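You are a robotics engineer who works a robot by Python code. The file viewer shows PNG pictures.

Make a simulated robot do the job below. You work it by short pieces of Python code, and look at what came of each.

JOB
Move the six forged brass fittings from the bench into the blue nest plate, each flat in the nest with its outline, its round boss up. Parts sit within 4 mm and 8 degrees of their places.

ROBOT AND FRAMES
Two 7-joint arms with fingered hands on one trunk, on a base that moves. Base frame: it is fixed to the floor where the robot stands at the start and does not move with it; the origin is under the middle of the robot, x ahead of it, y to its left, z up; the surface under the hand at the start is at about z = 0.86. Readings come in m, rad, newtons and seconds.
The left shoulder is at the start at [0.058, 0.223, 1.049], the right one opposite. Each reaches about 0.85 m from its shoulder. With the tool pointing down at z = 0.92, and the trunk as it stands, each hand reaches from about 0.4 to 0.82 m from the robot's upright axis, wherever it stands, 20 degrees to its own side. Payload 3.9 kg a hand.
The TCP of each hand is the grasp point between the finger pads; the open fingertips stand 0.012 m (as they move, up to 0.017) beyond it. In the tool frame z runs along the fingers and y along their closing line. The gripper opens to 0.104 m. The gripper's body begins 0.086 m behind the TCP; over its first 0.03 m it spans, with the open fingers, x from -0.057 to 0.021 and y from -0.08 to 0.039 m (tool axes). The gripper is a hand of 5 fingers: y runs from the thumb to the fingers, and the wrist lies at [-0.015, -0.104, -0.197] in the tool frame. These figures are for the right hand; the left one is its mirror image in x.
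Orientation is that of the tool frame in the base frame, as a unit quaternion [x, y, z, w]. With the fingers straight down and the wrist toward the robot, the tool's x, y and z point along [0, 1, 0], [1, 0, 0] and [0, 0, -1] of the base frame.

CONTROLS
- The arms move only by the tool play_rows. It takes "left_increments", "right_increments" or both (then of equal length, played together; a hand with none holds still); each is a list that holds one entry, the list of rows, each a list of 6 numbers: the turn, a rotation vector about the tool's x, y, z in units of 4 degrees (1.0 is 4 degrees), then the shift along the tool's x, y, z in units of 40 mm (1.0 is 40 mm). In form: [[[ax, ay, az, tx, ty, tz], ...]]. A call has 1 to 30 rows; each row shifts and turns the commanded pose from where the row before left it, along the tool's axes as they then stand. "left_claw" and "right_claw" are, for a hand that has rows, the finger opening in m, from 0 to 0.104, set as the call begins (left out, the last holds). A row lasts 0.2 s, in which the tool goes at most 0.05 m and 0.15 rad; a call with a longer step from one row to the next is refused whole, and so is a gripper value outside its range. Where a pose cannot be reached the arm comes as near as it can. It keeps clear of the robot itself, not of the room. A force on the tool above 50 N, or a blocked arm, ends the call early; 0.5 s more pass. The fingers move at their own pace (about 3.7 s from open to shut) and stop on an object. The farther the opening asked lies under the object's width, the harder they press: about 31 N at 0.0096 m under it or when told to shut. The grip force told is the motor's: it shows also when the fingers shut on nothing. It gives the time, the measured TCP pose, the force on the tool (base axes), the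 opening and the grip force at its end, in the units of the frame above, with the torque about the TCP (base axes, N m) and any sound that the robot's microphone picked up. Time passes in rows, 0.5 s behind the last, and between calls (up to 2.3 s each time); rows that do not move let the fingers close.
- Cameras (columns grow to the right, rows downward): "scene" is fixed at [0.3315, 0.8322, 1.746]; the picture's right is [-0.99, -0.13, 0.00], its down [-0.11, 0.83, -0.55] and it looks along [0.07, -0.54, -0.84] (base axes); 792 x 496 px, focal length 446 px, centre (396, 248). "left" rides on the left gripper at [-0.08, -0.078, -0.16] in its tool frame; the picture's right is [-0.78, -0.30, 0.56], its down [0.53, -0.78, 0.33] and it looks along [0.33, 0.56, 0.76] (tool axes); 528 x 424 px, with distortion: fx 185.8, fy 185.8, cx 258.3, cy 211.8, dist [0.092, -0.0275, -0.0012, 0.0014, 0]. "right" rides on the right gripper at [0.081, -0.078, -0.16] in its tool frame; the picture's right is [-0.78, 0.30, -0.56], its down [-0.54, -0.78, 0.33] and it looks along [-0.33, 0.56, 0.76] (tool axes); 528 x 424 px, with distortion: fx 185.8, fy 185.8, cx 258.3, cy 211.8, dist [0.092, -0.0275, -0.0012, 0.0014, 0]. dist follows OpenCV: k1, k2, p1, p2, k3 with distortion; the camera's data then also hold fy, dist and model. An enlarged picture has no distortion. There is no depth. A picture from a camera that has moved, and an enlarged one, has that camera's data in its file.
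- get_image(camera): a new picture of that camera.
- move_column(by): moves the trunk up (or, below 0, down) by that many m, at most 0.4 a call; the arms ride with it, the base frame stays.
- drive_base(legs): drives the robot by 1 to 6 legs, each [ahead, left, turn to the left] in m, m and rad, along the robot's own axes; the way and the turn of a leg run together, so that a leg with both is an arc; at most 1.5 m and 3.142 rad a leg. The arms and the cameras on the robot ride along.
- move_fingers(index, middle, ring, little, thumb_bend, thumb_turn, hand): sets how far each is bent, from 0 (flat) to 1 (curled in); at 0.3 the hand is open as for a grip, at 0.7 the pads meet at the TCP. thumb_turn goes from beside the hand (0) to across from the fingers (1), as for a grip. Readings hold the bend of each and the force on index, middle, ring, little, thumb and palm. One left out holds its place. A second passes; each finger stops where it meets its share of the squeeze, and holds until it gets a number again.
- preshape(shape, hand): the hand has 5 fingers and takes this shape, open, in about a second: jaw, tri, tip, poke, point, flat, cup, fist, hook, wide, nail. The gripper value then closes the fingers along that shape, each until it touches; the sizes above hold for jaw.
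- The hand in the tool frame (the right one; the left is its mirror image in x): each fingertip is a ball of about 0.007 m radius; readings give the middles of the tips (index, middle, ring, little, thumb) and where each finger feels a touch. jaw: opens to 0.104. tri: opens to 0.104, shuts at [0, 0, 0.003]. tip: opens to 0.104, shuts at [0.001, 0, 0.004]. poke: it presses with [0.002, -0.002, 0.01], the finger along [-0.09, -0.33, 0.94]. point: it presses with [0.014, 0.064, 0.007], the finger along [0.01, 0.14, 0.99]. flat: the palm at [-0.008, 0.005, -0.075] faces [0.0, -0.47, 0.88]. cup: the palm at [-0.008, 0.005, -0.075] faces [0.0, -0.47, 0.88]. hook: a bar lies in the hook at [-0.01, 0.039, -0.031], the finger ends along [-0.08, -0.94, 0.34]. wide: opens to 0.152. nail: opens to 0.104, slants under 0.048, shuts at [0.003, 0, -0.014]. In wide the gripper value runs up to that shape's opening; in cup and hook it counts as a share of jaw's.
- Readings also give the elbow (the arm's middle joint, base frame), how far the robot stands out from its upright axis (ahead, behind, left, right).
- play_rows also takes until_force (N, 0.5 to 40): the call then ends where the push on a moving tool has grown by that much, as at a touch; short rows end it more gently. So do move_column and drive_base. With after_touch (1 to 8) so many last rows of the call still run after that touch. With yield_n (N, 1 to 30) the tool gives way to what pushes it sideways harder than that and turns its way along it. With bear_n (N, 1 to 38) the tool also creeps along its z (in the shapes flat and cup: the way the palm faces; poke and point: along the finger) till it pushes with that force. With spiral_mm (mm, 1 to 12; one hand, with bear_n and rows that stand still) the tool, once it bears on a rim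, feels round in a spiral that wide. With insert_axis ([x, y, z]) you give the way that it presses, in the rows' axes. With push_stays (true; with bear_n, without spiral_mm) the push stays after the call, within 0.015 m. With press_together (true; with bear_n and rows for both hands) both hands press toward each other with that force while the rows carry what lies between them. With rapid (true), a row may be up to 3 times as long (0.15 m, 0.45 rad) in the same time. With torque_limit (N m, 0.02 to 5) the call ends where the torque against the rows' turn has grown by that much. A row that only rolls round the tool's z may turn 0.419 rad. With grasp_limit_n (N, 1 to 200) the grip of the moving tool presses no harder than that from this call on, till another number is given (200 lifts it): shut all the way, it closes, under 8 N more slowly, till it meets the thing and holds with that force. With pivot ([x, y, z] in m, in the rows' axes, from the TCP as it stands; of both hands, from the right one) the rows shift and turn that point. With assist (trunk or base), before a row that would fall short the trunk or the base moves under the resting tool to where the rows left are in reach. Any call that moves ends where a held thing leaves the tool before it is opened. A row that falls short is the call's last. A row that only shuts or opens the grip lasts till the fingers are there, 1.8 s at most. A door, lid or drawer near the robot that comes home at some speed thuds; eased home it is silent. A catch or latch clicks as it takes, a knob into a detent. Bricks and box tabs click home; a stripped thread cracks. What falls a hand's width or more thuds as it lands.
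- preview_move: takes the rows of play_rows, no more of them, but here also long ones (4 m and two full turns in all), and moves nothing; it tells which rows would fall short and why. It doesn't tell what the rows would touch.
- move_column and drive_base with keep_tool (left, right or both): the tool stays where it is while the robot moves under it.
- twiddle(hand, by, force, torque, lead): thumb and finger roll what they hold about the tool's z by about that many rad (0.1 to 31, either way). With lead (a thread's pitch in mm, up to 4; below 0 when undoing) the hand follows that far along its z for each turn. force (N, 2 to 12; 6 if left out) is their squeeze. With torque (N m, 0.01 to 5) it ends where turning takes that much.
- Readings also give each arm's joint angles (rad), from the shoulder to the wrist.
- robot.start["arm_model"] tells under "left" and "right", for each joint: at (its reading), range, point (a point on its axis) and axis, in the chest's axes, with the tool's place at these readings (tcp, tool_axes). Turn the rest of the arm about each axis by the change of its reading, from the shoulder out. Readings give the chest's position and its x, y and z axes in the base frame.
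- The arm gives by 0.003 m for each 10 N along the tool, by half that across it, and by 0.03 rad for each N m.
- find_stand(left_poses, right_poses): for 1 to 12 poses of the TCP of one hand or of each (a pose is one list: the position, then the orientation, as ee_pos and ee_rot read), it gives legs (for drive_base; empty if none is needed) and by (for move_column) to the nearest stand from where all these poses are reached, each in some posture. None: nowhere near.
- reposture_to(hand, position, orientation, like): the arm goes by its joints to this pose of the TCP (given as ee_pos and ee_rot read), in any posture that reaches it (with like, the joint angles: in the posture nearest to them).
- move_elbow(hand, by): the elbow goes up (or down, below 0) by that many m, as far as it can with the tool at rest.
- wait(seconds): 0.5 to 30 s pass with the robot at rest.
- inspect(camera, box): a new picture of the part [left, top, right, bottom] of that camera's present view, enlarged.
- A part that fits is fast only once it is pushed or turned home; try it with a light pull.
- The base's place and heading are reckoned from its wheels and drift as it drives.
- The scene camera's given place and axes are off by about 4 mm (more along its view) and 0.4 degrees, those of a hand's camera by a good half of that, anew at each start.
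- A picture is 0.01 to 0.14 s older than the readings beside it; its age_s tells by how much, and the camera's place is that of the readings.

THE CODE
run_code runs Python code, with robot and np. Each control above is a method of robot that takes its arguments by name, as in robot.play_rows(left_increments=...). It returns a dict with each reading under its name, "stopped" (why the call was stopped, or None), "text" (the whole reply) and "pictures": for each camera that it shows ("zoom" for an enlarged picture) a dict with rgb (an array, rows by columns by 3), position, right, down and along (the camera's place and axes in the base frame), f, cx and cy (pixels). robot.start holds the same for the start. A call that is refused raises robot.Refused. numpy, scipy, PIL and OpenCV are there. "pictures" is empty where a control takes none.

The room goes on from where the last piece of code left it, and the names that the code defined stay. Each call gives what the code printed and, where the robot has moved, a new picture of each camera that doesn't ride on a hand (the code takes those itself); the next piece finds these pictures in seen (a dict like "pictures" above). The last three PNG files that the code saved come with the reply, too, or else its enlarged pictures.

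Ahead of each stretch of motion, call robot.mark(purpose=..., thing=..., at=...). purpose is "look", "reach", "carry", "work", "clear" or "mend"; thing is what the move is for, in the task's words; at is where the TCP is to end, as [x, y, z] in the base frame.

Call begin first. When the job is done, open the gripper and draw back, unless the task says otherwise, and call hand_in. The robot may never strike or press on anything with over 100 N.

Request:
begin()

```text
The code runs in /workdir/runs/start0.
time_s: 0.0
left_ee_pos: [0.3161, 0.4212, 1.0988]
left_ee_rot: [0.707, 0.707, 0.001, 0.0]
left_contact_force: [0.2, 1.3, -0.3]
left_torque: [0.02, 0.01, -0.02]
left_gripper_width: 0.1036
left_finger_force: 0.1
left_shape: jaw
left_bend: [0.3, 0.3, 0.3, 0.3, 0.3, 0.97]
left_finger forces: [0.0, 0.1, 0.0, 0.1, 0.0, 0.0]
left_fingertips: [[-0.0053, 0.0583, 0.0029], [0.0107, 0.0582, 0.0047], [0.0276, 0.0602, 0.0003], [0.0436, 0.0564, -0.0188], [0.0001, -0.0584, 0.0022]]
left_joint angles: [1.049, 2.082, -0.232, 2.056, 2.03, -1.375, 0.318]
left_elbow: [-0.0483, 0.5111, 1.1635]
right_ee_pos: [0.4366, 0.0138, 1.1901]
right_ee_rot: [0.707, 0.707, 0.0, 0.0]
right_contact_force: [0.3, -0.3, 0.2]
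right_torque: [0.0, 0.03, -0.04]
right_gripper_width: 0.1038
right_finger_force: 0.1
right_shape: jaw
right_bend: [0.3, 0.3, 0.3, 0.3, 0.3, 0.97]
right_finger forces: [0.0, 0.0, 0.1, 0.0, 0.0, 0.1]
right_fingertips: [[0.0063, 0.058, 0.0025], [-0.0107, 0.0593, 0.0042], [-0.0277, 0.0585, 0.0002], [-0.0426, 0.057, -0.019], [-0.0005, -0.0591, 0.0016]]
right_joint angles: [2.409, 0.216, -1.265, 1.506, -1.567, 1.881, -1.847]
right_elbow: [0.31, -0.2713, 1.2542]
trunk travel left (down, up): [-0.174, 0.218]
robot x, y, heading: [0.0027, -0.0011, -0.003]
stands out: [0.512, 0.425, 0.588, 0.342]
chest position: [0.0187, 0.0028, 1.0545]
chest axes: [[0.9856, -0.0003, -0.1691], [0.0, 1.0, -0.0019], [0.1691, 0.0019, 0.9856]]
at 0 s; pictures: scene
```

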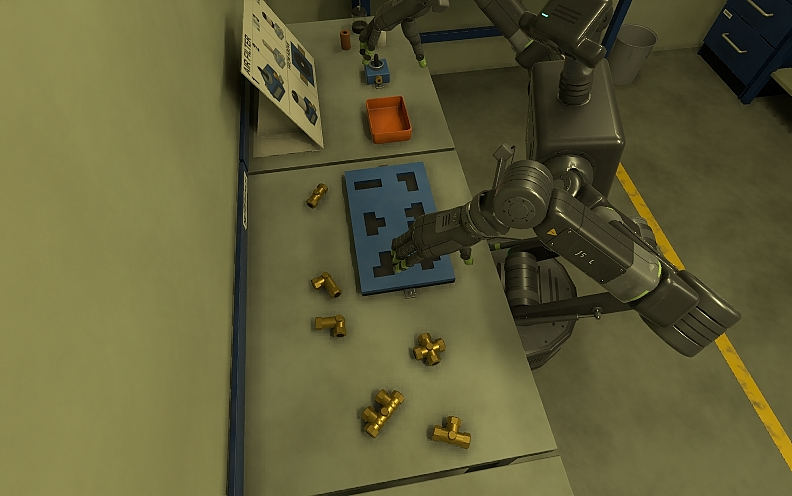

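```python
from PIL import Image
import json
print(robot.start.keys())
def save(p,name,scale=1):
    im=Image.fromarray(p['rgb'].astype('uint8'))
    if scale!=1: im=im.resize((int(im.width*scale),int(im.height*scale)),Image.LANCZOS)
    im.save(name)
def info(p): return {k:v for k,v in p.items() if k!='rgb'}
sc=robot.start['pictures']['scene']; print(info(sc))
r=robot.inspect(camera='scene',box=[320,150,480,310]); z1=r['pictures']['zoom']; print(info(z1), z1['rgb'].shape); save(z1,'a.png')
r=robot.get_image(camera='left'); pl=r['pictures']['left']; print(info(pl)); save(pl,'b.png',2)
r=robot.get_image(camera='right'); pr=r['pictures']['right']; print(info(pr)); save(pr,'c.png',2)
print(robot.start['arm_model'])
```

```text
dict_keys(['stopped', 'text', 'time_s', 'left_ee_pos', 'left_ee_rot', 'left_contact_force', 'left_torque', 'left_gripper_width', 'left_finger_force', 'left_shape', 'left_bend', 'left_finger forces', 'left_fingertips', 'left_joint angles', 'left_elbow', 'right_ee_pos', 'right_ee_rot', 'right_contact_force', 'right_torque', 'right_gripper_width', 'right_finger_force', 'right_shape', 'right_bend', 'right_finger forces', 'right_fingertips', 'right_joint angles', 'right_elbow', 'trunk travel left (down, up)', 'robot x, y, heading', 'stands out', 'chest position', 'chest axes', 'pictures', 'arm_model'])
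{'position': array([0.3315, 0.8322, 1.746 ]), 'right': array([-0.9917, -0.1282,  0.    ]), 'down': array([-0.1073,  0.8297, -0.5478]), 'along': array([ 0.0702, -0.5433, -0.8366]), 'f': 445.7, 'cx': 396.0, 'cy': 248.0, 'age_s': 0.051}
{'position': array([0.3315, 0.8322, 1.746 ]), 'right': array([-0.9917, -0.1282,  0.    ]), 'down': array([-0.1073,  0.8297, -0.5478]), 'along': array([ 0.0702, -0.5433, -0.8366]), 'f': 1381.8, 'cx': 383.6, 'cy': 303.8, 'age_s': 0.051} (496, 792, 3)
{'position': array([0.2371, 0.3433, 1.258 ]), 'right': array([-0.2963, -0.7765, -0.5562]), 'down': array([-0.7762,  0.5351, -0.3336]), 'along': array([ 0.5566,  0.3328, -0.7611]), 'f': 185.8, 'cx': 258.3, 'cy': 211.8, 'fy': 185.8, 'dist': array([ 0.092 , -0.0275, -0.0012,  0.0014,  0.    ]), 'model': 'radial', 'age_s': 0.045}
{'position': array([0.3575, 0.0939, 1.3485]), 'right': array([ 0.2978, -0.7743,  0.5584]), 'down': array([-0.776 , -0.5371, -0.3308]), 'along': array([ 0.556 , -0.3348, -0.7607]), 'f': 185.8, 'cx': 258.3, 'cy': 211.8, 'fy': 185.8, 'dist': array([ 0.092 , -0.0275, -0.0012,  0.0014,  0.    ]), 'model': 'radial', 'age_s': 0.038}
{'left': {'at': [1.04964, 2.08253, -0.23265, 2.0553, 2.02999, -1.3748, 0.31713], 'range': [[-1.15192, 2.96706], [-0.40143, 2.56563], [-2.56563, 2.56563], [0.03491, 2.51327], [-2.86234, 2.86234], [-2.00713, 2.00713], [-3.00197, 3.00197]], 'point': [[0.0395, 0.1515, 0.0008], [0.0395, 0.2211, 0.001], [-0.0023, 0.3067, 0.0251], [-0.0866, 0.5087, 0.0962], [-0.0124, 0.4955, 0.1602], [0.1481, 0.4323, 0.2721], [0.1881, 0.4325, 0.2344]], 'axis': [[0.0003, -1.0, -0.0019], [0.4976, -0.0015, 0.8674], [0.4251, -0.8713, -0.2453], [0.6211, 0.4779, -0.6212], [-0.7807, 0.307, -0.5443], [-0.2131, -0.9496, -0.23], [-0.7283, -0.0025, 0.6853]], 'slides': [False, False, False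, False, False, False, False], 'tcp': [0.2844, 0.418, 0.0953], 'tool_axes': [[-0.0006, 1.0, 0.0031], [0.9856, 0.0, 0.1692], [0.1692, 0.0031, -0.9856]]}, 'right': {'at': [2.40925, 0.21694, -1.26484, 1.50657, -1.56661, 1.88164, -1.84726], 'range': [[-1.15192, 2.96706], [-0.40143, 2.56563], [-2.56563, 2.56563], [0.03491, 2.51327], [-2.86234, 2.86234], [-2.00713, 2.00713], [-3.00197, 3.00197]], 'point': [[0.0396, -0.1555, 0.0003], [0.0396, -0.225, 0.0001], [0.1038, -0.2463, 0.0715], [0.2517, -0.2773, 0.2451], [0.2605, -0.1943, 0.298], [0.2512, -0.0062, 0.3806], [0.2912, -0.0061, 0.3429]], 'axis': [[0.0003, -1.0, -0.0019], [0.7439, 0.0015, -0.6683], [0.6527, -0.2164, 0.726], [-0.7525, -0.2955, 0.5885], [-0.0451, 0.9147, 0.4016], [-0.6602, 0.2744, -0.6992], [0.7276, 0.0027, -0.6859]], 'slides': [False, False, False, False, False, False, False], 'tcp': [0.3873, 0.0094, 0.2038], 'tool_axes': [[-0.0009, 1.0, 0.003], [0.9857, 0.0004, 0.1683], [0.1683, 0.0031, -0.9857]]}}
at 0 s; pictures: a.png, b.png, c.png
```

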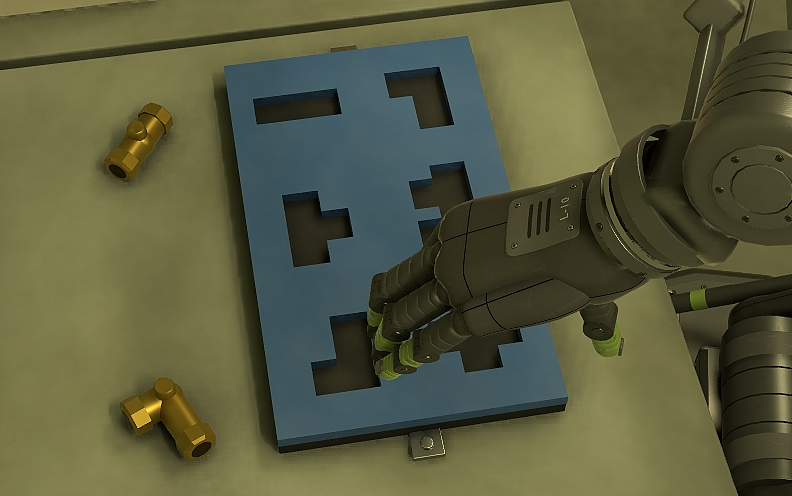

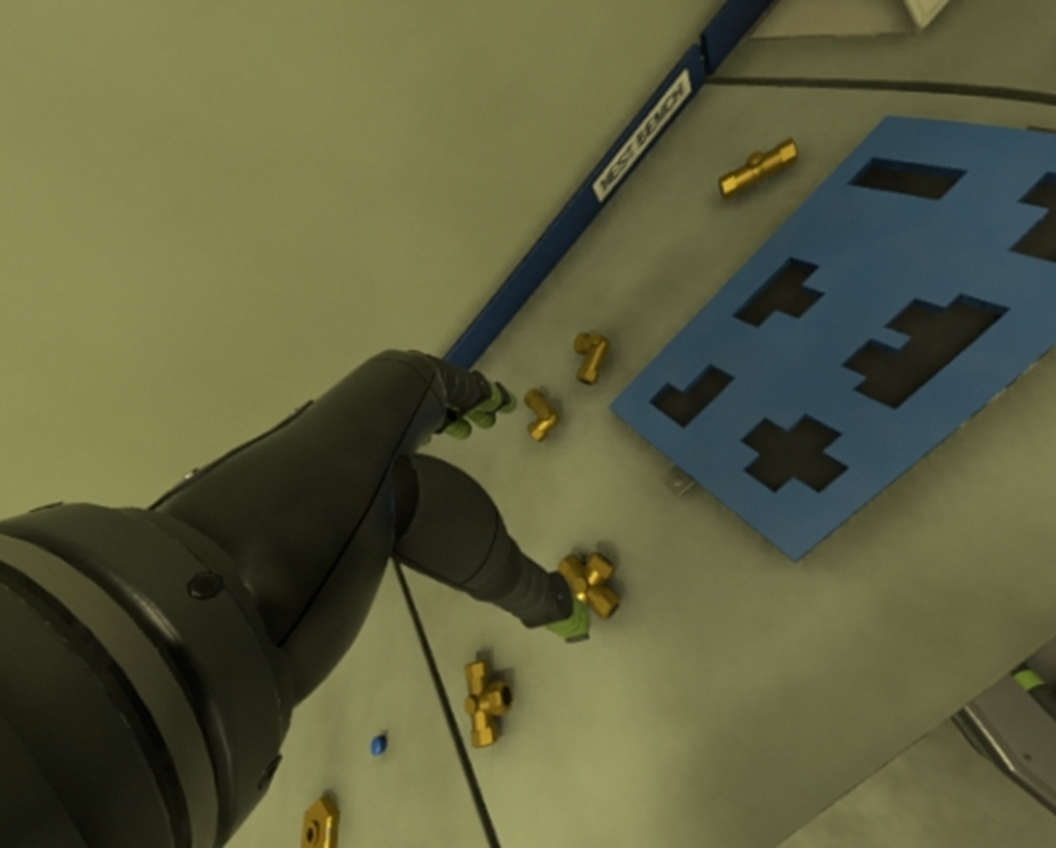

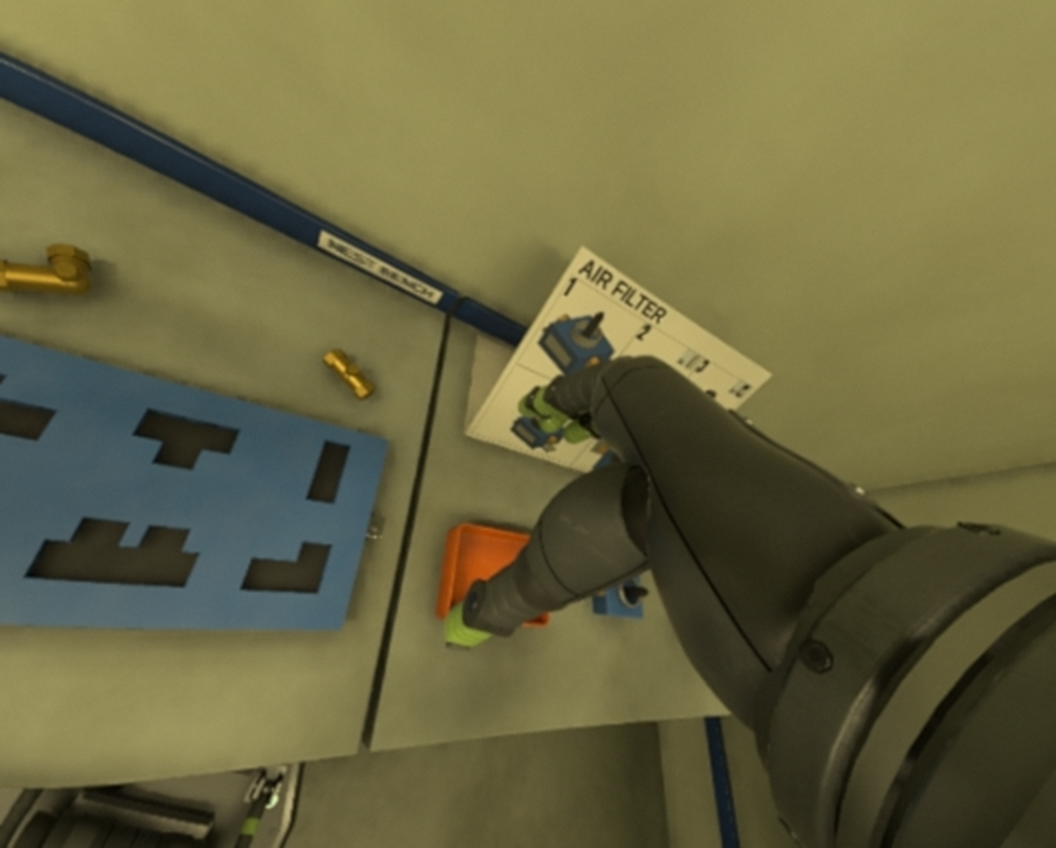

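```python
Z={}
def zoom(cam,cx,cy,w,name=None):
    h=w*(496/792 if cam=='scene' else 424/528)
    r=robot.inspect(camera=cam,box=[cx-w/2,cy-h/2,cx+w/2,cy+h/2]); p=r['pictures']['zoom']
    if name: Z[name]=p; save(p,name+'.png')
    return p
for n,(u,v) in dict(s_el=(328,305),s_cr=(428,349),s_tt=(415,420)).items():
    p=zoom('scene',u,v,132,n); print(info(p),p['rgb'].shape)
```

```text
{'position': array([0.3315, 0.8322, 1.746 ]), 'right': array([-0.9917, -0.1282,  0.    ]), 'down': array([-0.1073,  0.8297, -0.5478]), 'along': array([ 0.0702, -0.5433, -0.8366]), 'f': 2674.5, 'cx': 804.0, 'cy': -94.0, 'age_s': 0.051} (496, 792, 3)
{'position': array([0.3315, 0.8322, 1.746 ]), 'right': array([-0.9917, -0.1282,  0.    ]), 'down': array([-0.1073,  0.8297, -0.5478]), 'along': array([ 0.0702, -0.5433, -0.8366]), 'f': 2674.5, 'cx': 204.0, 'cy': -358.0, 'age_s': 0.051} (496, 792, 3)
{'position': array([0.3315, 0.8322, 1.746 ]), 'right': array([-0.9917, -0.1282,  0.    ]), 'down': array([-0.1073,  0.8297, -0.5478]), 'along': array([ 0.0702, -0.5433, -0.8366]), 'f': 2674.5, 'cx': 282.0, 'cy': -784.0, 'age_s': 0.051} (496, 792, 3)
at 0 s; pictures: s_el.png, s_cr.png, s_tt.png
```

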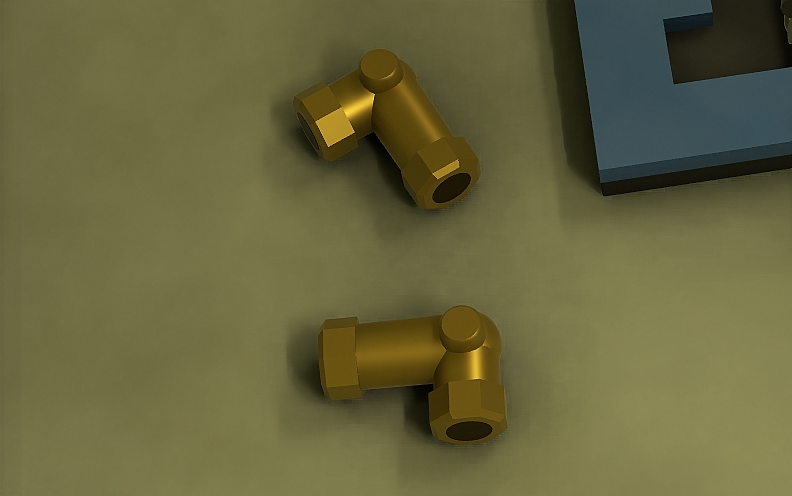

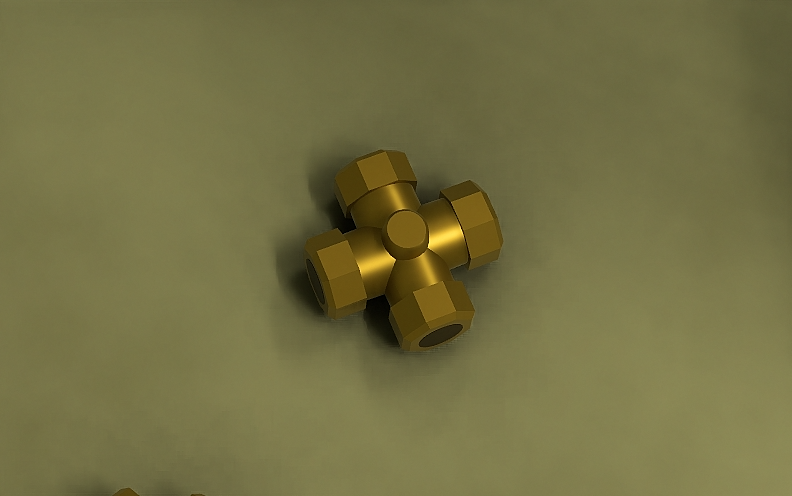

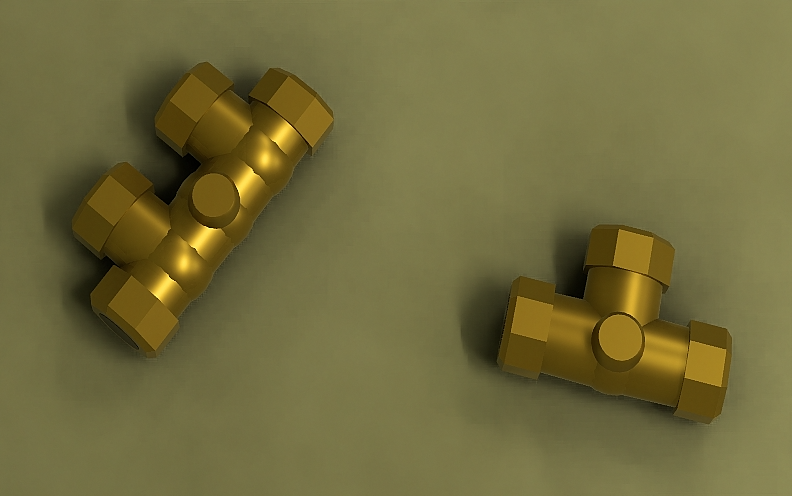

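```python
for n,(u,v) in dict(s_st=(345,195),s_n1=(400,190),s_n2=(400,262)).items():
    p=zoom('scene',u,v,132,n); print(info(p),p['rgb'].shape)
```

```text
{'position': array([0.3315, 0.8322, 1.746 ]), 'right': array([-0.9917, -0.1282,  0.    ]), 'down': array([-0.1073,  0.8297, -0.5478]), 'along': array([ 0.0702, -0.5433, -0.8366]), 'f': 2674.5, 'cx': 702.0, 'cy': 566.0, 'age_s': 0.051} (496, 792, 3)
{'position': array([0.3315, 0.8322, 1.746 ]), 'right': array([-0.9917, -0.1282,  0.    ]), 'down': array([-0.1073,  0.8297, -0.5478]), 'along': array([ 0.0702, -0.5433, -0.8366]), 'f': 2674.5, 'cx': 372.0, 'cy': 596.0, 'age_s': 0.051} (496, 792, 3)
{'position': array([0.3315, 0.8322, 1.746 ]), 'right': array([-0.9917, -0.1282,  0.    ]), 'down': array([-0.1073,  0.8297, -0.5478]), 'along': array([ 0.0702, -0.5433, -0.8366]), 'f': 2674.5, 'cx': 372.0, 'cy': 164.0, 'age_s': 0.051} (496, 792, 3)
at 0 s; pictures: s_st.png, s_n1.png, s_n2.png
```

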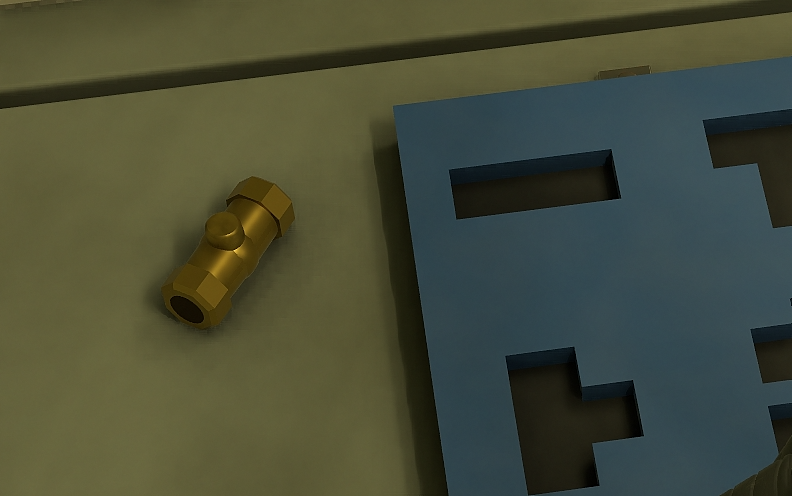

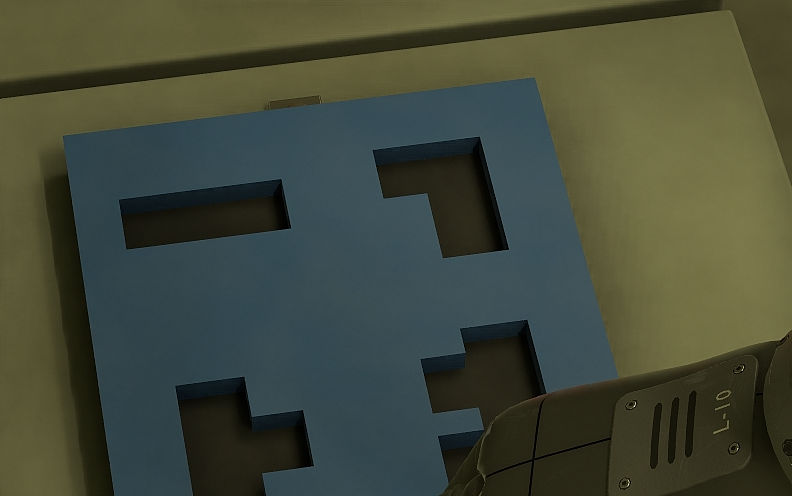

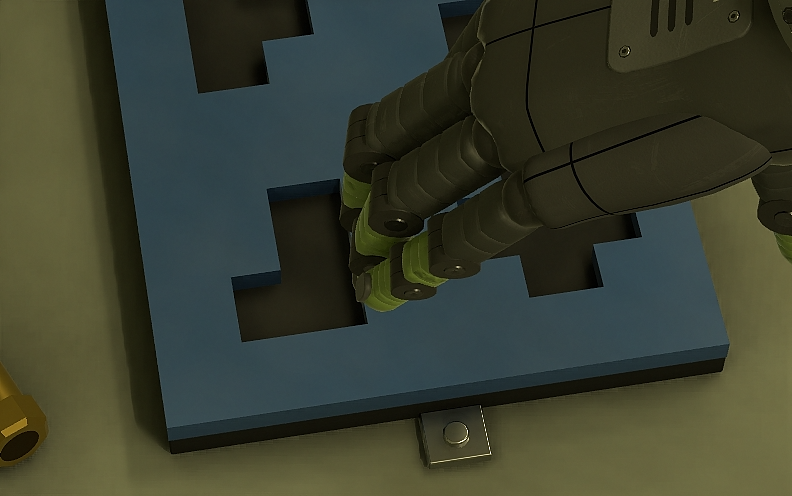

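```python
p=zoom('left',400,190,210,'l_n1'); print(info(p),p['rgb'].shape)
p=zoom('left',440,110,170,'l_n2'); print(info(p),p['rgb'].shape)
p=zoom('right',105,240,210,'r_n1'); print(info(p),p['rgb'].shape)
for n in ['l_n1','l_n2','r_n1']: save(Z[n],n+'.png',2)
```

```text
{'position': array([0.2371, 0.3433, 1.258 ]), 'right': array([-0.2963, -0.7765, -0.5562]), 'down': array([-0.7762,  0.5351, -0.3336]), 'along': array([ 0.5566,  0.3328, -0.7611]), 'f': 479.6, 'cx': -76.4, 'cy': 265.6, 'age_s': 0.045} (425, 528, 3)
{'position': array([0.2371, 0.3433, 1.258 ]), 'right': array([-0.2963, -0.7765, -0.5562]), 'down': array([-0.7762,  0.5351, -0.3336]), 'along': array([ 0.5566,  0.3328, -0.7611]), 'f': 611.1, 'cx': -297.1, 'cy': 525.5, 'age_s': 0.045} (425, 528, 3)
{'position': array([0.3575, 0.0939, 1.3485]), 'right': array([ 0.2978, -0.7743,  0.5584]), 'down': array([-0.776 , -0.5371, -0.3308]), 'along': array([ 0.556 , -0.3348, -0.7607]), 'f': 479.9, 'cx': 637.3, 'cy': 142.8, 'age_s': 0.038} (425, 528, 3)
at 0 s; pictures: l_n1.png, l_n2.png, r_n1.png
```

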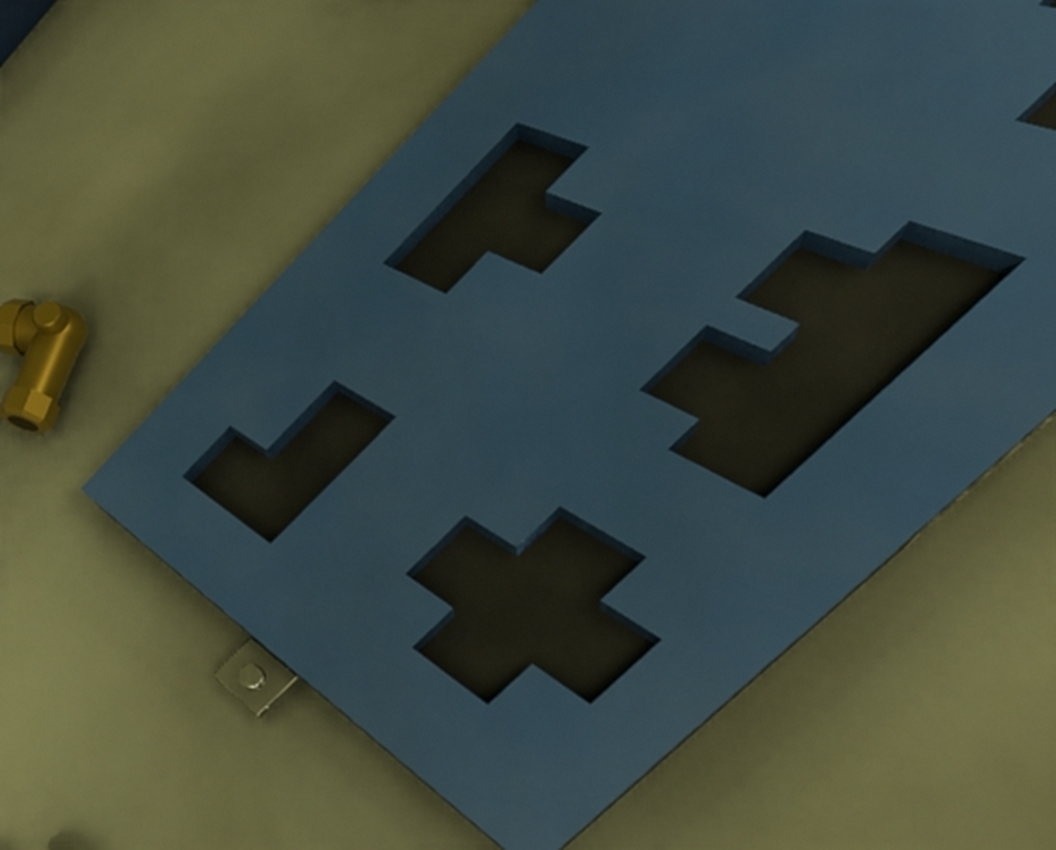

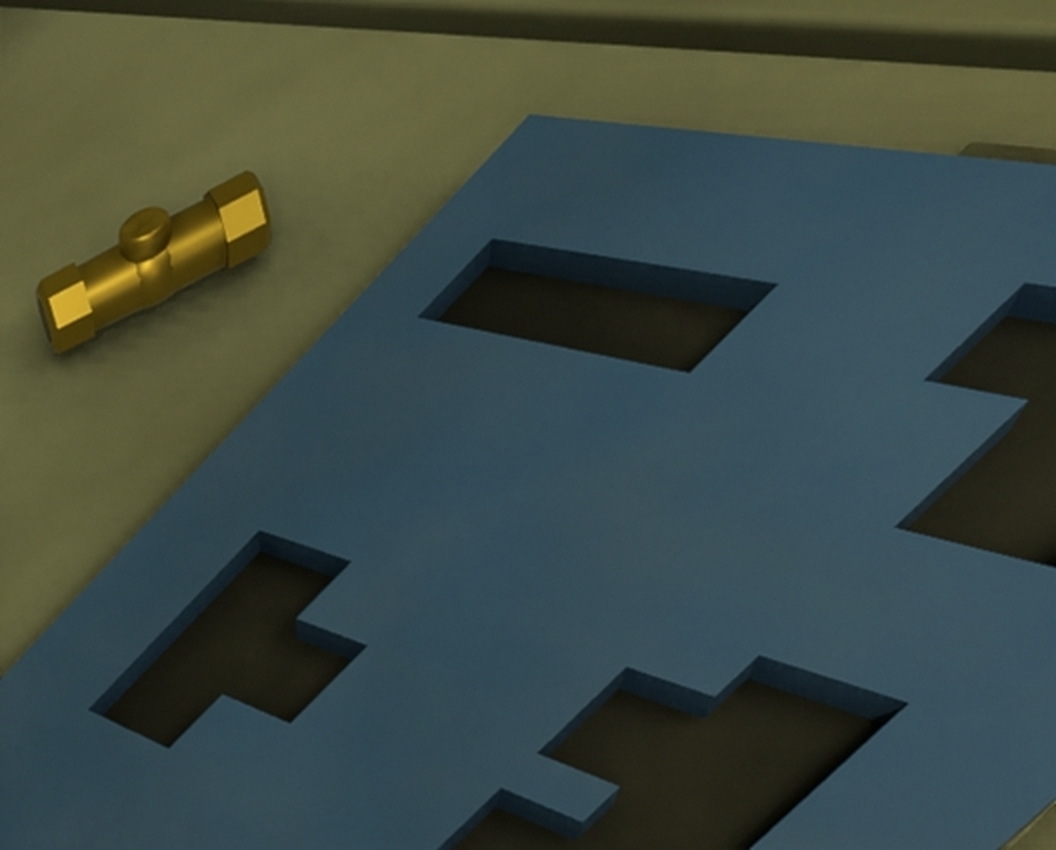

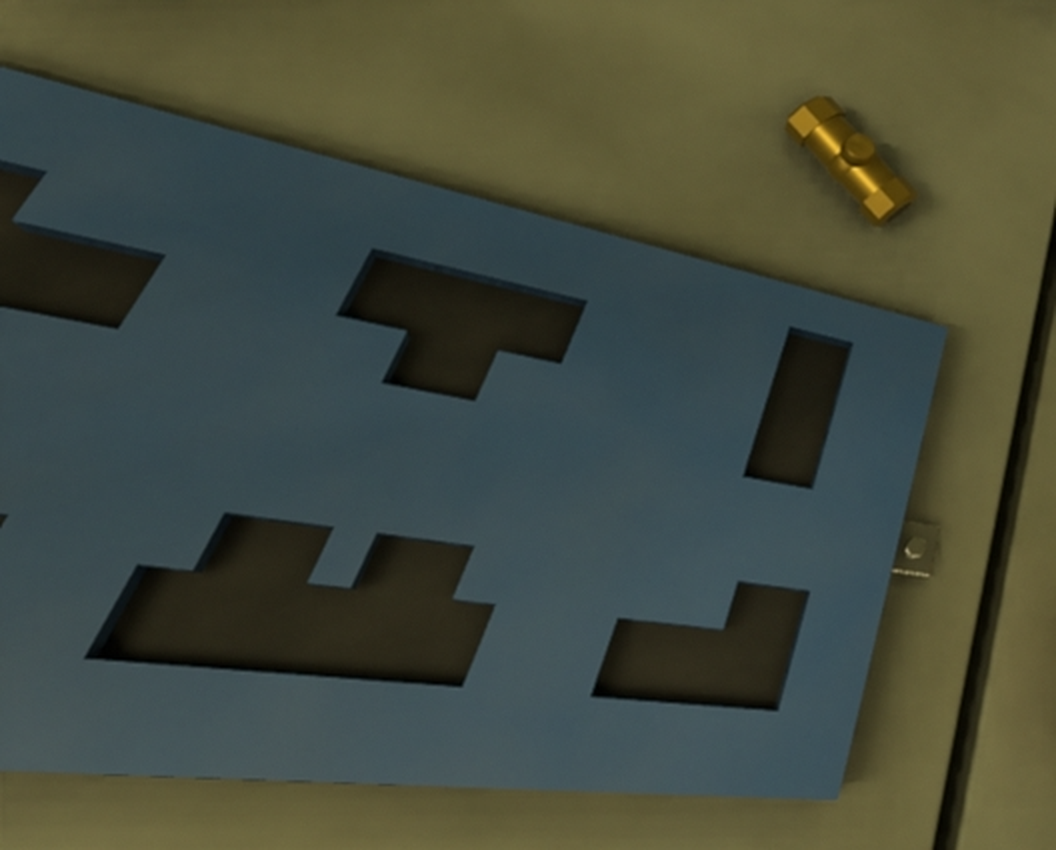

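```python
import cv2
from scipy.spatial.transform import Rotation as Rot
from scipy.optimize import least_squares
def ray(p,u,v,s=1):
    if s!=1: u=(u+0.5)/s-0.5; v=(v+0.5)/s-0.5
    if 'dist' in p:
        K=np.array([[p['f'],0,p['cx']],[0,p.get('fy',p['f']),p['cy']],[0,0,1]])
        x,y=cv2.undistortPoints(np.array([[[u,v]]],float),K,np.array(p['dist'])).ravel()
    else: x,y=(u-p['cx'])/p['f'],(v-p['cy'])/p['f']
    d=p['along']+x*p['right']+y*p['down']; return np.array(p['position']),d/np.linalg.norm(d)
def onz(p,u,v,z,s=1):
    o,d=ray(p,u,v,s); return o+d*(z-o[2])/d[2]
def tri(rs):
    A=np.zeros((3,3));b=np.zeros(3)
    for o,d in rs:
        M=np.eye(3)-np.outer(d,d);A+=M;b+=M@o
    X=np.linalg.solve(A,b); return X,[np.linalg.norm(np.cross(X-o,d)) for o,d in rs]
def proj(p,X):
    X=np.atleast_2d(X)-p['position']; z=X@p['along']; x=X@p['right']/z; y=X@p['down']/z
    if 'dist' in p:
        k1,k2,p1,p2,k3=p['dist']; r2=x*x+y*y; k=1+k1*r2+k2*r2*r2
        x,y=x*k+2*p1*x*y+p2*(r2+2*x*x), y*k+p1*(r2+2*y*y)+2*p2*x*y
    return np.c_[p['cx']+p['f']*x,p['cy']+p['f']*y]
np.set_printoptions(precision=4,suppress=True,linewidth=150)
C=[(('s_n1',119,199.5),('l_n2',493,239),('r_n1',853,343)),
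(('s_n1',282,179.5),('l_n2',778,284),('r_n1',812,489)),
(('s_n1',291,228.5),('l_n2',690,373),('r_n1',744,476)),
(('s_n1',126.5,249.5),('l_n2',418,317),('r_n1',790,327)),
(('s_n1',176,386),('l_n1',518,123),('r_n1',587,300)),
(('s_n1',245,377),('l_n1',589,147),('r_n1',562,363)),
(('s_n1',314,466),('l_n1',542,273),('r_n1',383,382)),
(('s_n1',63,136),('l_n2',529,115),('r_n1',948,326)),
(('s_n1',528,320),('l_n1',1026,258),('r_n1',463,686)),
(('s_n2',267,188),('l_n1',335,380),('r_n1',165,255)),
(('s_n2',231,277),('l_n1',230,426),('r_n1',46,171)),
(('s_n2',167,429),('l_n1',82,489)),
(('s_n2',368,324),('l_n1',271,543)),
(('s_n2',603,286),('l_n1',488,703)),
(('s_n2',456,431),('l_n1',251,677)),
]
for c in C:
    rs=[ray(Z[n],u,v,1 if n[0]=='s' else 2) for n,u,v in c]
    X,e=tri(rs); print(X,np.array(e)*1000, tri(rs[1:])[0] if len(rs)>2 else '')
```

```text
[0.5349 0.0812 0.8775] [3.3394 0.419  3.2844] [0.5314 0.0825 0.8805]
[0.4669 0.0615 0.8786] [3.4693 0.422  3.2632] [0.4639 0.0627 0.8813]
[0.4591 0.0882 0.8781] [3.4829 0.5437 3.0476] [0.4563 0.0891 0.8804]
[0.5268 0.1084 0.8776] [3.2395 0.3359 3.2703] [0.5235 0.1094 0.8805]
[0.4935 0.1789 0.8793] [3.2042 0.6748 2.6616] [0.4908 0.1794 0.8813]
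[0.4665 0.1706 0.8793] [3.0053 0.4623 2.577 ] [0.4642 0.1711 0.881 ]
[0.432  0.2118 0.88  ] [3.1309 0.667  2.5167] [0.4298 0.2121 0.8816]
[0.5667 0.0476 0.877 ] [2.6536 0.5022 2.6467] [0.5634 0.049  0.8798]
[0.3538 0.1267 0.8808] [3.7042 0.8811 2.8675] [0.3517 0.1272 0.8818]
[0.4394 0.2874 0.8809] [3.3696 0.8801 2.5403] [0.4371 0.2875 0.8821]
[0.447  0.3287 0.8809] [3.2212 0.989  2.3178] [0.445  0.3288 0.8816]
[0.4622 0.3939 0.8782] [1.719 1.719] 
[0.3951 0.3411 0.8788] [1.7485 1.7485] 
[0.3091 0.3139 0.8797] [2.1911 2.1911] 
[0.3572 0.3751 0.8664] [2.4806 2.4806]
at 0 s; pictures: none, as the robot has not moved
```

```python
p=zoom('left',285,193,88,'l_el'); print(info(p),p['rgb'].shape)
p=zoom('left',292,295,88,'l_cr')
p=zoom('left',243,350,88,'l_te')
for n in ['l_el','l_cr','l_te']: save(Z[n],n+'.png',2)
```

```text
{'position': array([0.2371, 0.3433, 1.258 ]), 'right': array([-0.2963, -0.7765, -0.5562]), 'down': array([-0.7762,  0.5351, -0.3336]), 'along': array([ 0.5566,  0.3328, -0.7611]), 'f': 1126.6, 'cx': 105.1, 'cy': 324.8, 'age_s': 0.045} (425, 528, 3)
at 0 s; pictures: l_el.png, l_cr.png, l_te.png
```

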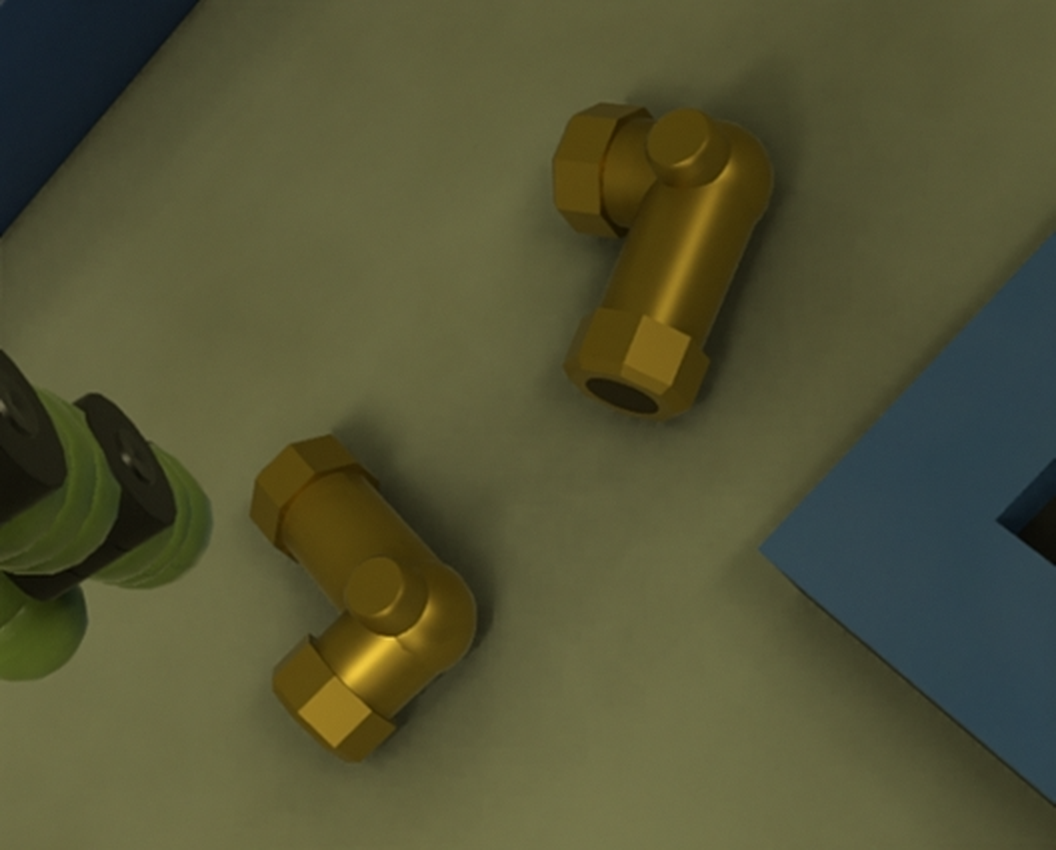

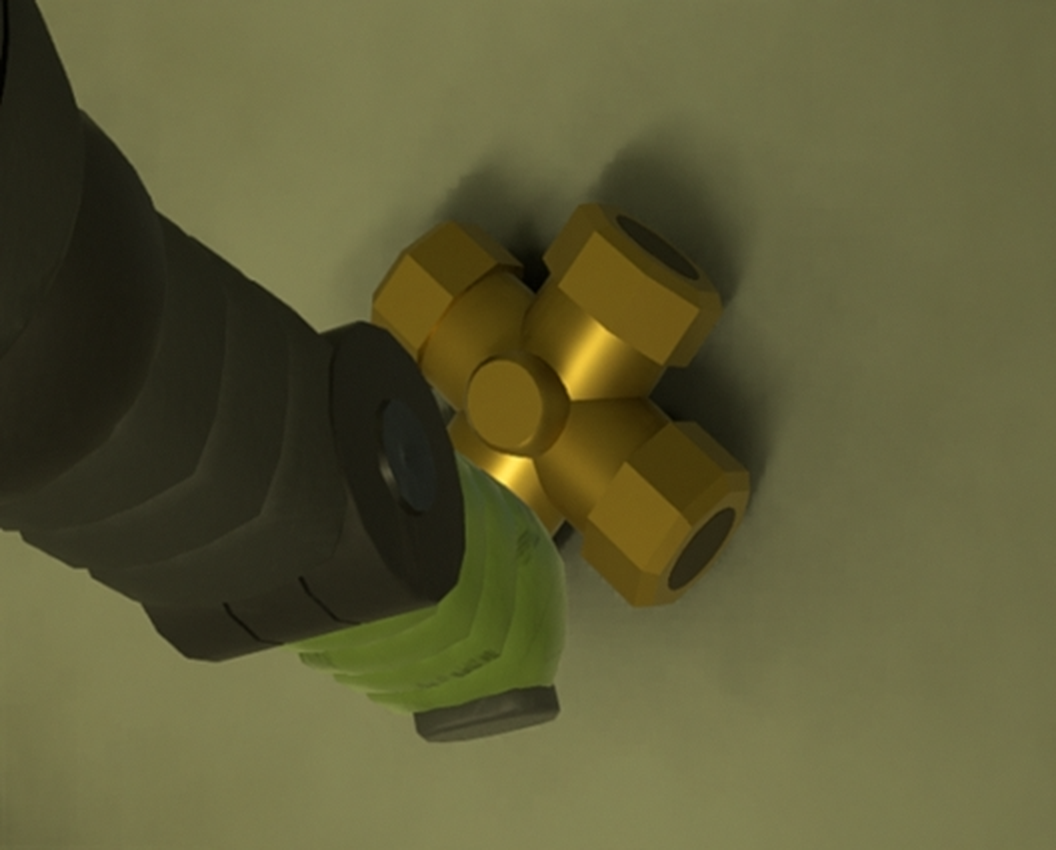

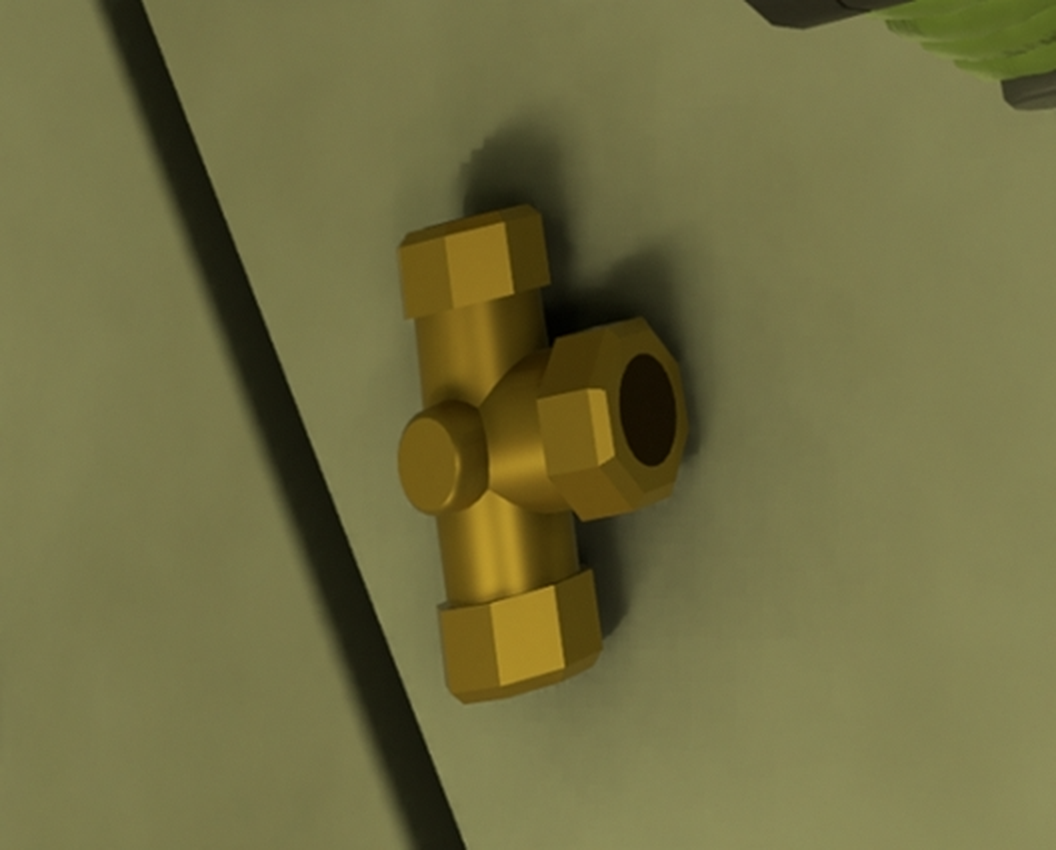

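```python
zt=0.881
P={}
P['st']=[onz(Z['l_n2'],*q,zt,2) for q in [(493,239),(778,284),(690,373),(418,317)]]
P['te']=[onz(Z['l_n1'],*q,zt,2) for q in [(518,123),(589,147),(546,193),(602,213),(542,273),(489,252),(446,294),(384,263)]]
P['e1']=[onz(Z['l_n1'],*q,zt,2) for q in [(335,380),(396,416),(271,543),(182,476),(230,426),(266,449)]]
P['cr']=[onz(Z['l_n1'],*q,zt,2) for q in [(466,515),(518,546),(561,507),(646,557),(602,602),(662,639),(591,704),(532,664),(488,703),(413,648),(454,609),(406,574)]]
P['mf']=[onz(Z['l_n1'],*q,zt,2) for q in [(910,221),(1026,258),(765,498),(669,449),(700,419),(640,389),(707,325),(768,350),(799,323),(736,297),(805,230),(874,254)]]
P['e2']=[onz(Z['r_n1'],*q,zt,2) for q in [(738,581),(810,591),(778,711),(591,696),(618,618),(724,629)]]
P['out']=[onz(Z['l_n2'],529,115,zt,2),onz(Z['r_n1'],838,798,zt,2),onz(pl,796,561,zt,2),onz(Z['l_n1'],82,489,zt,2)]
o=np.array(P['out']); c0=o.mean(0); d=o[3]-o[0]+o[2]-o[1]; yaw0=np.arctan2(d[1],d[0])-np.pi/2
print(o,c0,np.degrees(yaw0))
def R2(a): return np.array([[np.cos(a),-np.sin(a)],[np.sin(a),np.cos(a)]])
PL={}
for k,v in P.items():
    PL[k]=(np.array(v)[:,:2]-c0[:2])@R2(yaw0); print(k,np.round(PL[k]*1000,1).tolist())
B={'eA':(('s_el',378,64),('l_el',680,139)),'eB':(('s_el',460,322),('l_el',375,590)),'cr':(('s_cr',404,229),('l_cr',505,404)),'te':(('s_tt',620,338),('l_te',428,465)),'st':(('s_st',222,224),('l_n2',143,222),('r_n1',859,148))}
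for k,c in B.items():
    print(k,tri([ray(Z[n],u,v,1 if n[0]=='s' else 2) for n,u,v in c]))
print(onz(Z['s_tt'],212,194,0.89))
```

```text
[[ 0.5632  0.0501  0.881 ]
 [ 0.3601 -0.0115  0.881 ]
 [ 0.2582  0.3333  0.881 ]
 [ 0.4588  0.3943  0.881 ]] [0.4101 0.1915 0.881 ] 16.663934155776357
st [[85.9, -138.8], [15.9, -139.1], [15.7, -110.8], [86.1, -110.8]]
te [[74.7, -34.9], [46.8, -35.0], [46.2, -13.6], [25.6, -14.1], [25.7, 13.8], [46.0, 14.5], [46.6, 35.4], [74.6, 35.1]]
e1 [[54.6, 84.0], [26.7, 83.9], [26.4, 149.1], [73.8, 149.4], [73.8, 121.5], [55.2, 120.9]]
cr [[-16.4, 100.8], [-35.4, 100.2], [-35.8, 81.9], [-63.6, 81.9], [-64.5, 100.9], [-82.8, 100.7], [-83.0, 128.9], [-64.0, 129.4], [-63.6, 147.8], [-35.9, 148.3], [-35.9, 129.5], [-16.6, 129.2]]
mf [[-45.3, -45.2], [-73.3, -45.3], [-73.6, 48.8], [-45.5, 48.9], [-45.3, 36.1], [-26.2, 35.8], [-26.3, 7.8], [-44.3, 7.6], [-44.8, -3.9], [-26.3, -4.1], [-26.1, -32.1], [-45.1, -32.1]]
e2 [[-28.4, -121.0], [-28.6, -149.3], [-75.8, -149.2], [-75.4, -84.0], [-47.5, -84.0], [-47.3, -121.2]]
out [[106.1, -179.4], [-106.1, -180.2], [-104.8, 179.3], [104.8, 180.3]]
eA (array([0.5495, 0.3653, 0.8871]), [np.float64(0.0017159466467071144), np.float64(0.001715946646707174)])
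eB (array([0.4978, 0.4642, 0.8895]), [np.float64(0.002294785327344775), np.float64(0.002294785327344676)])
cr (array([0.3044, 0.5017, 0.8913]), [np.float64(0.0026140353490899768), np.float64(0.002614035349089925)])
te (array([0.2494, 0.6632, 0.8925]), [np.float64(0.0019790430484463908), np.float64(0.001979043048446386)])
st (array([0.6219, 0.1313, 0.8869]), [np.float64(0.0029419546018945824), np.float64(0.0008391398825604957), np.float64(0.0036689136275828513)])
[0.3785 0.6369 0.89  ]
at 0 s; pictures: none, as the robot has not moved
```

```python
from scipy.spatial import ConvexHull
from scipy import ndimage as ndi
def brass(p):
    a=ndi.gaussian_filter(p['rgb'].astype(float),(0.7,0.7,0)); R_,G_,B_=a[...,0],a[...,1],a[...,2]
    return (R_-G_)/(R_+G_+8)
ims=[]
for n in ['s_el','s_tt','l_el','l_te']:
    b=brass(Z[n]); ims.append(cv2.resize(np.clip(b*1500,0,255).astype('uint8'),(660,450)))
Image.fromarray(np.vstack([np.hstack(ims[:2]),np.hstack(ims[2:])])).save('a.png')
print(brass(Z['s_tt'])[338,620],brass(Z['s_tt'])[100,620],brass(Z['l_te'])[230,214],brass(Z['l_te'])[100,400])
try:
    import skimage; print('sk')
except Exception as e: print(e)
```

```text
0.11268029714814723 0.013338134176718492 0.11179215377196657 0.0034658918930969723
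No module named 'skimage'
at 0 s; pictures: a.png
```

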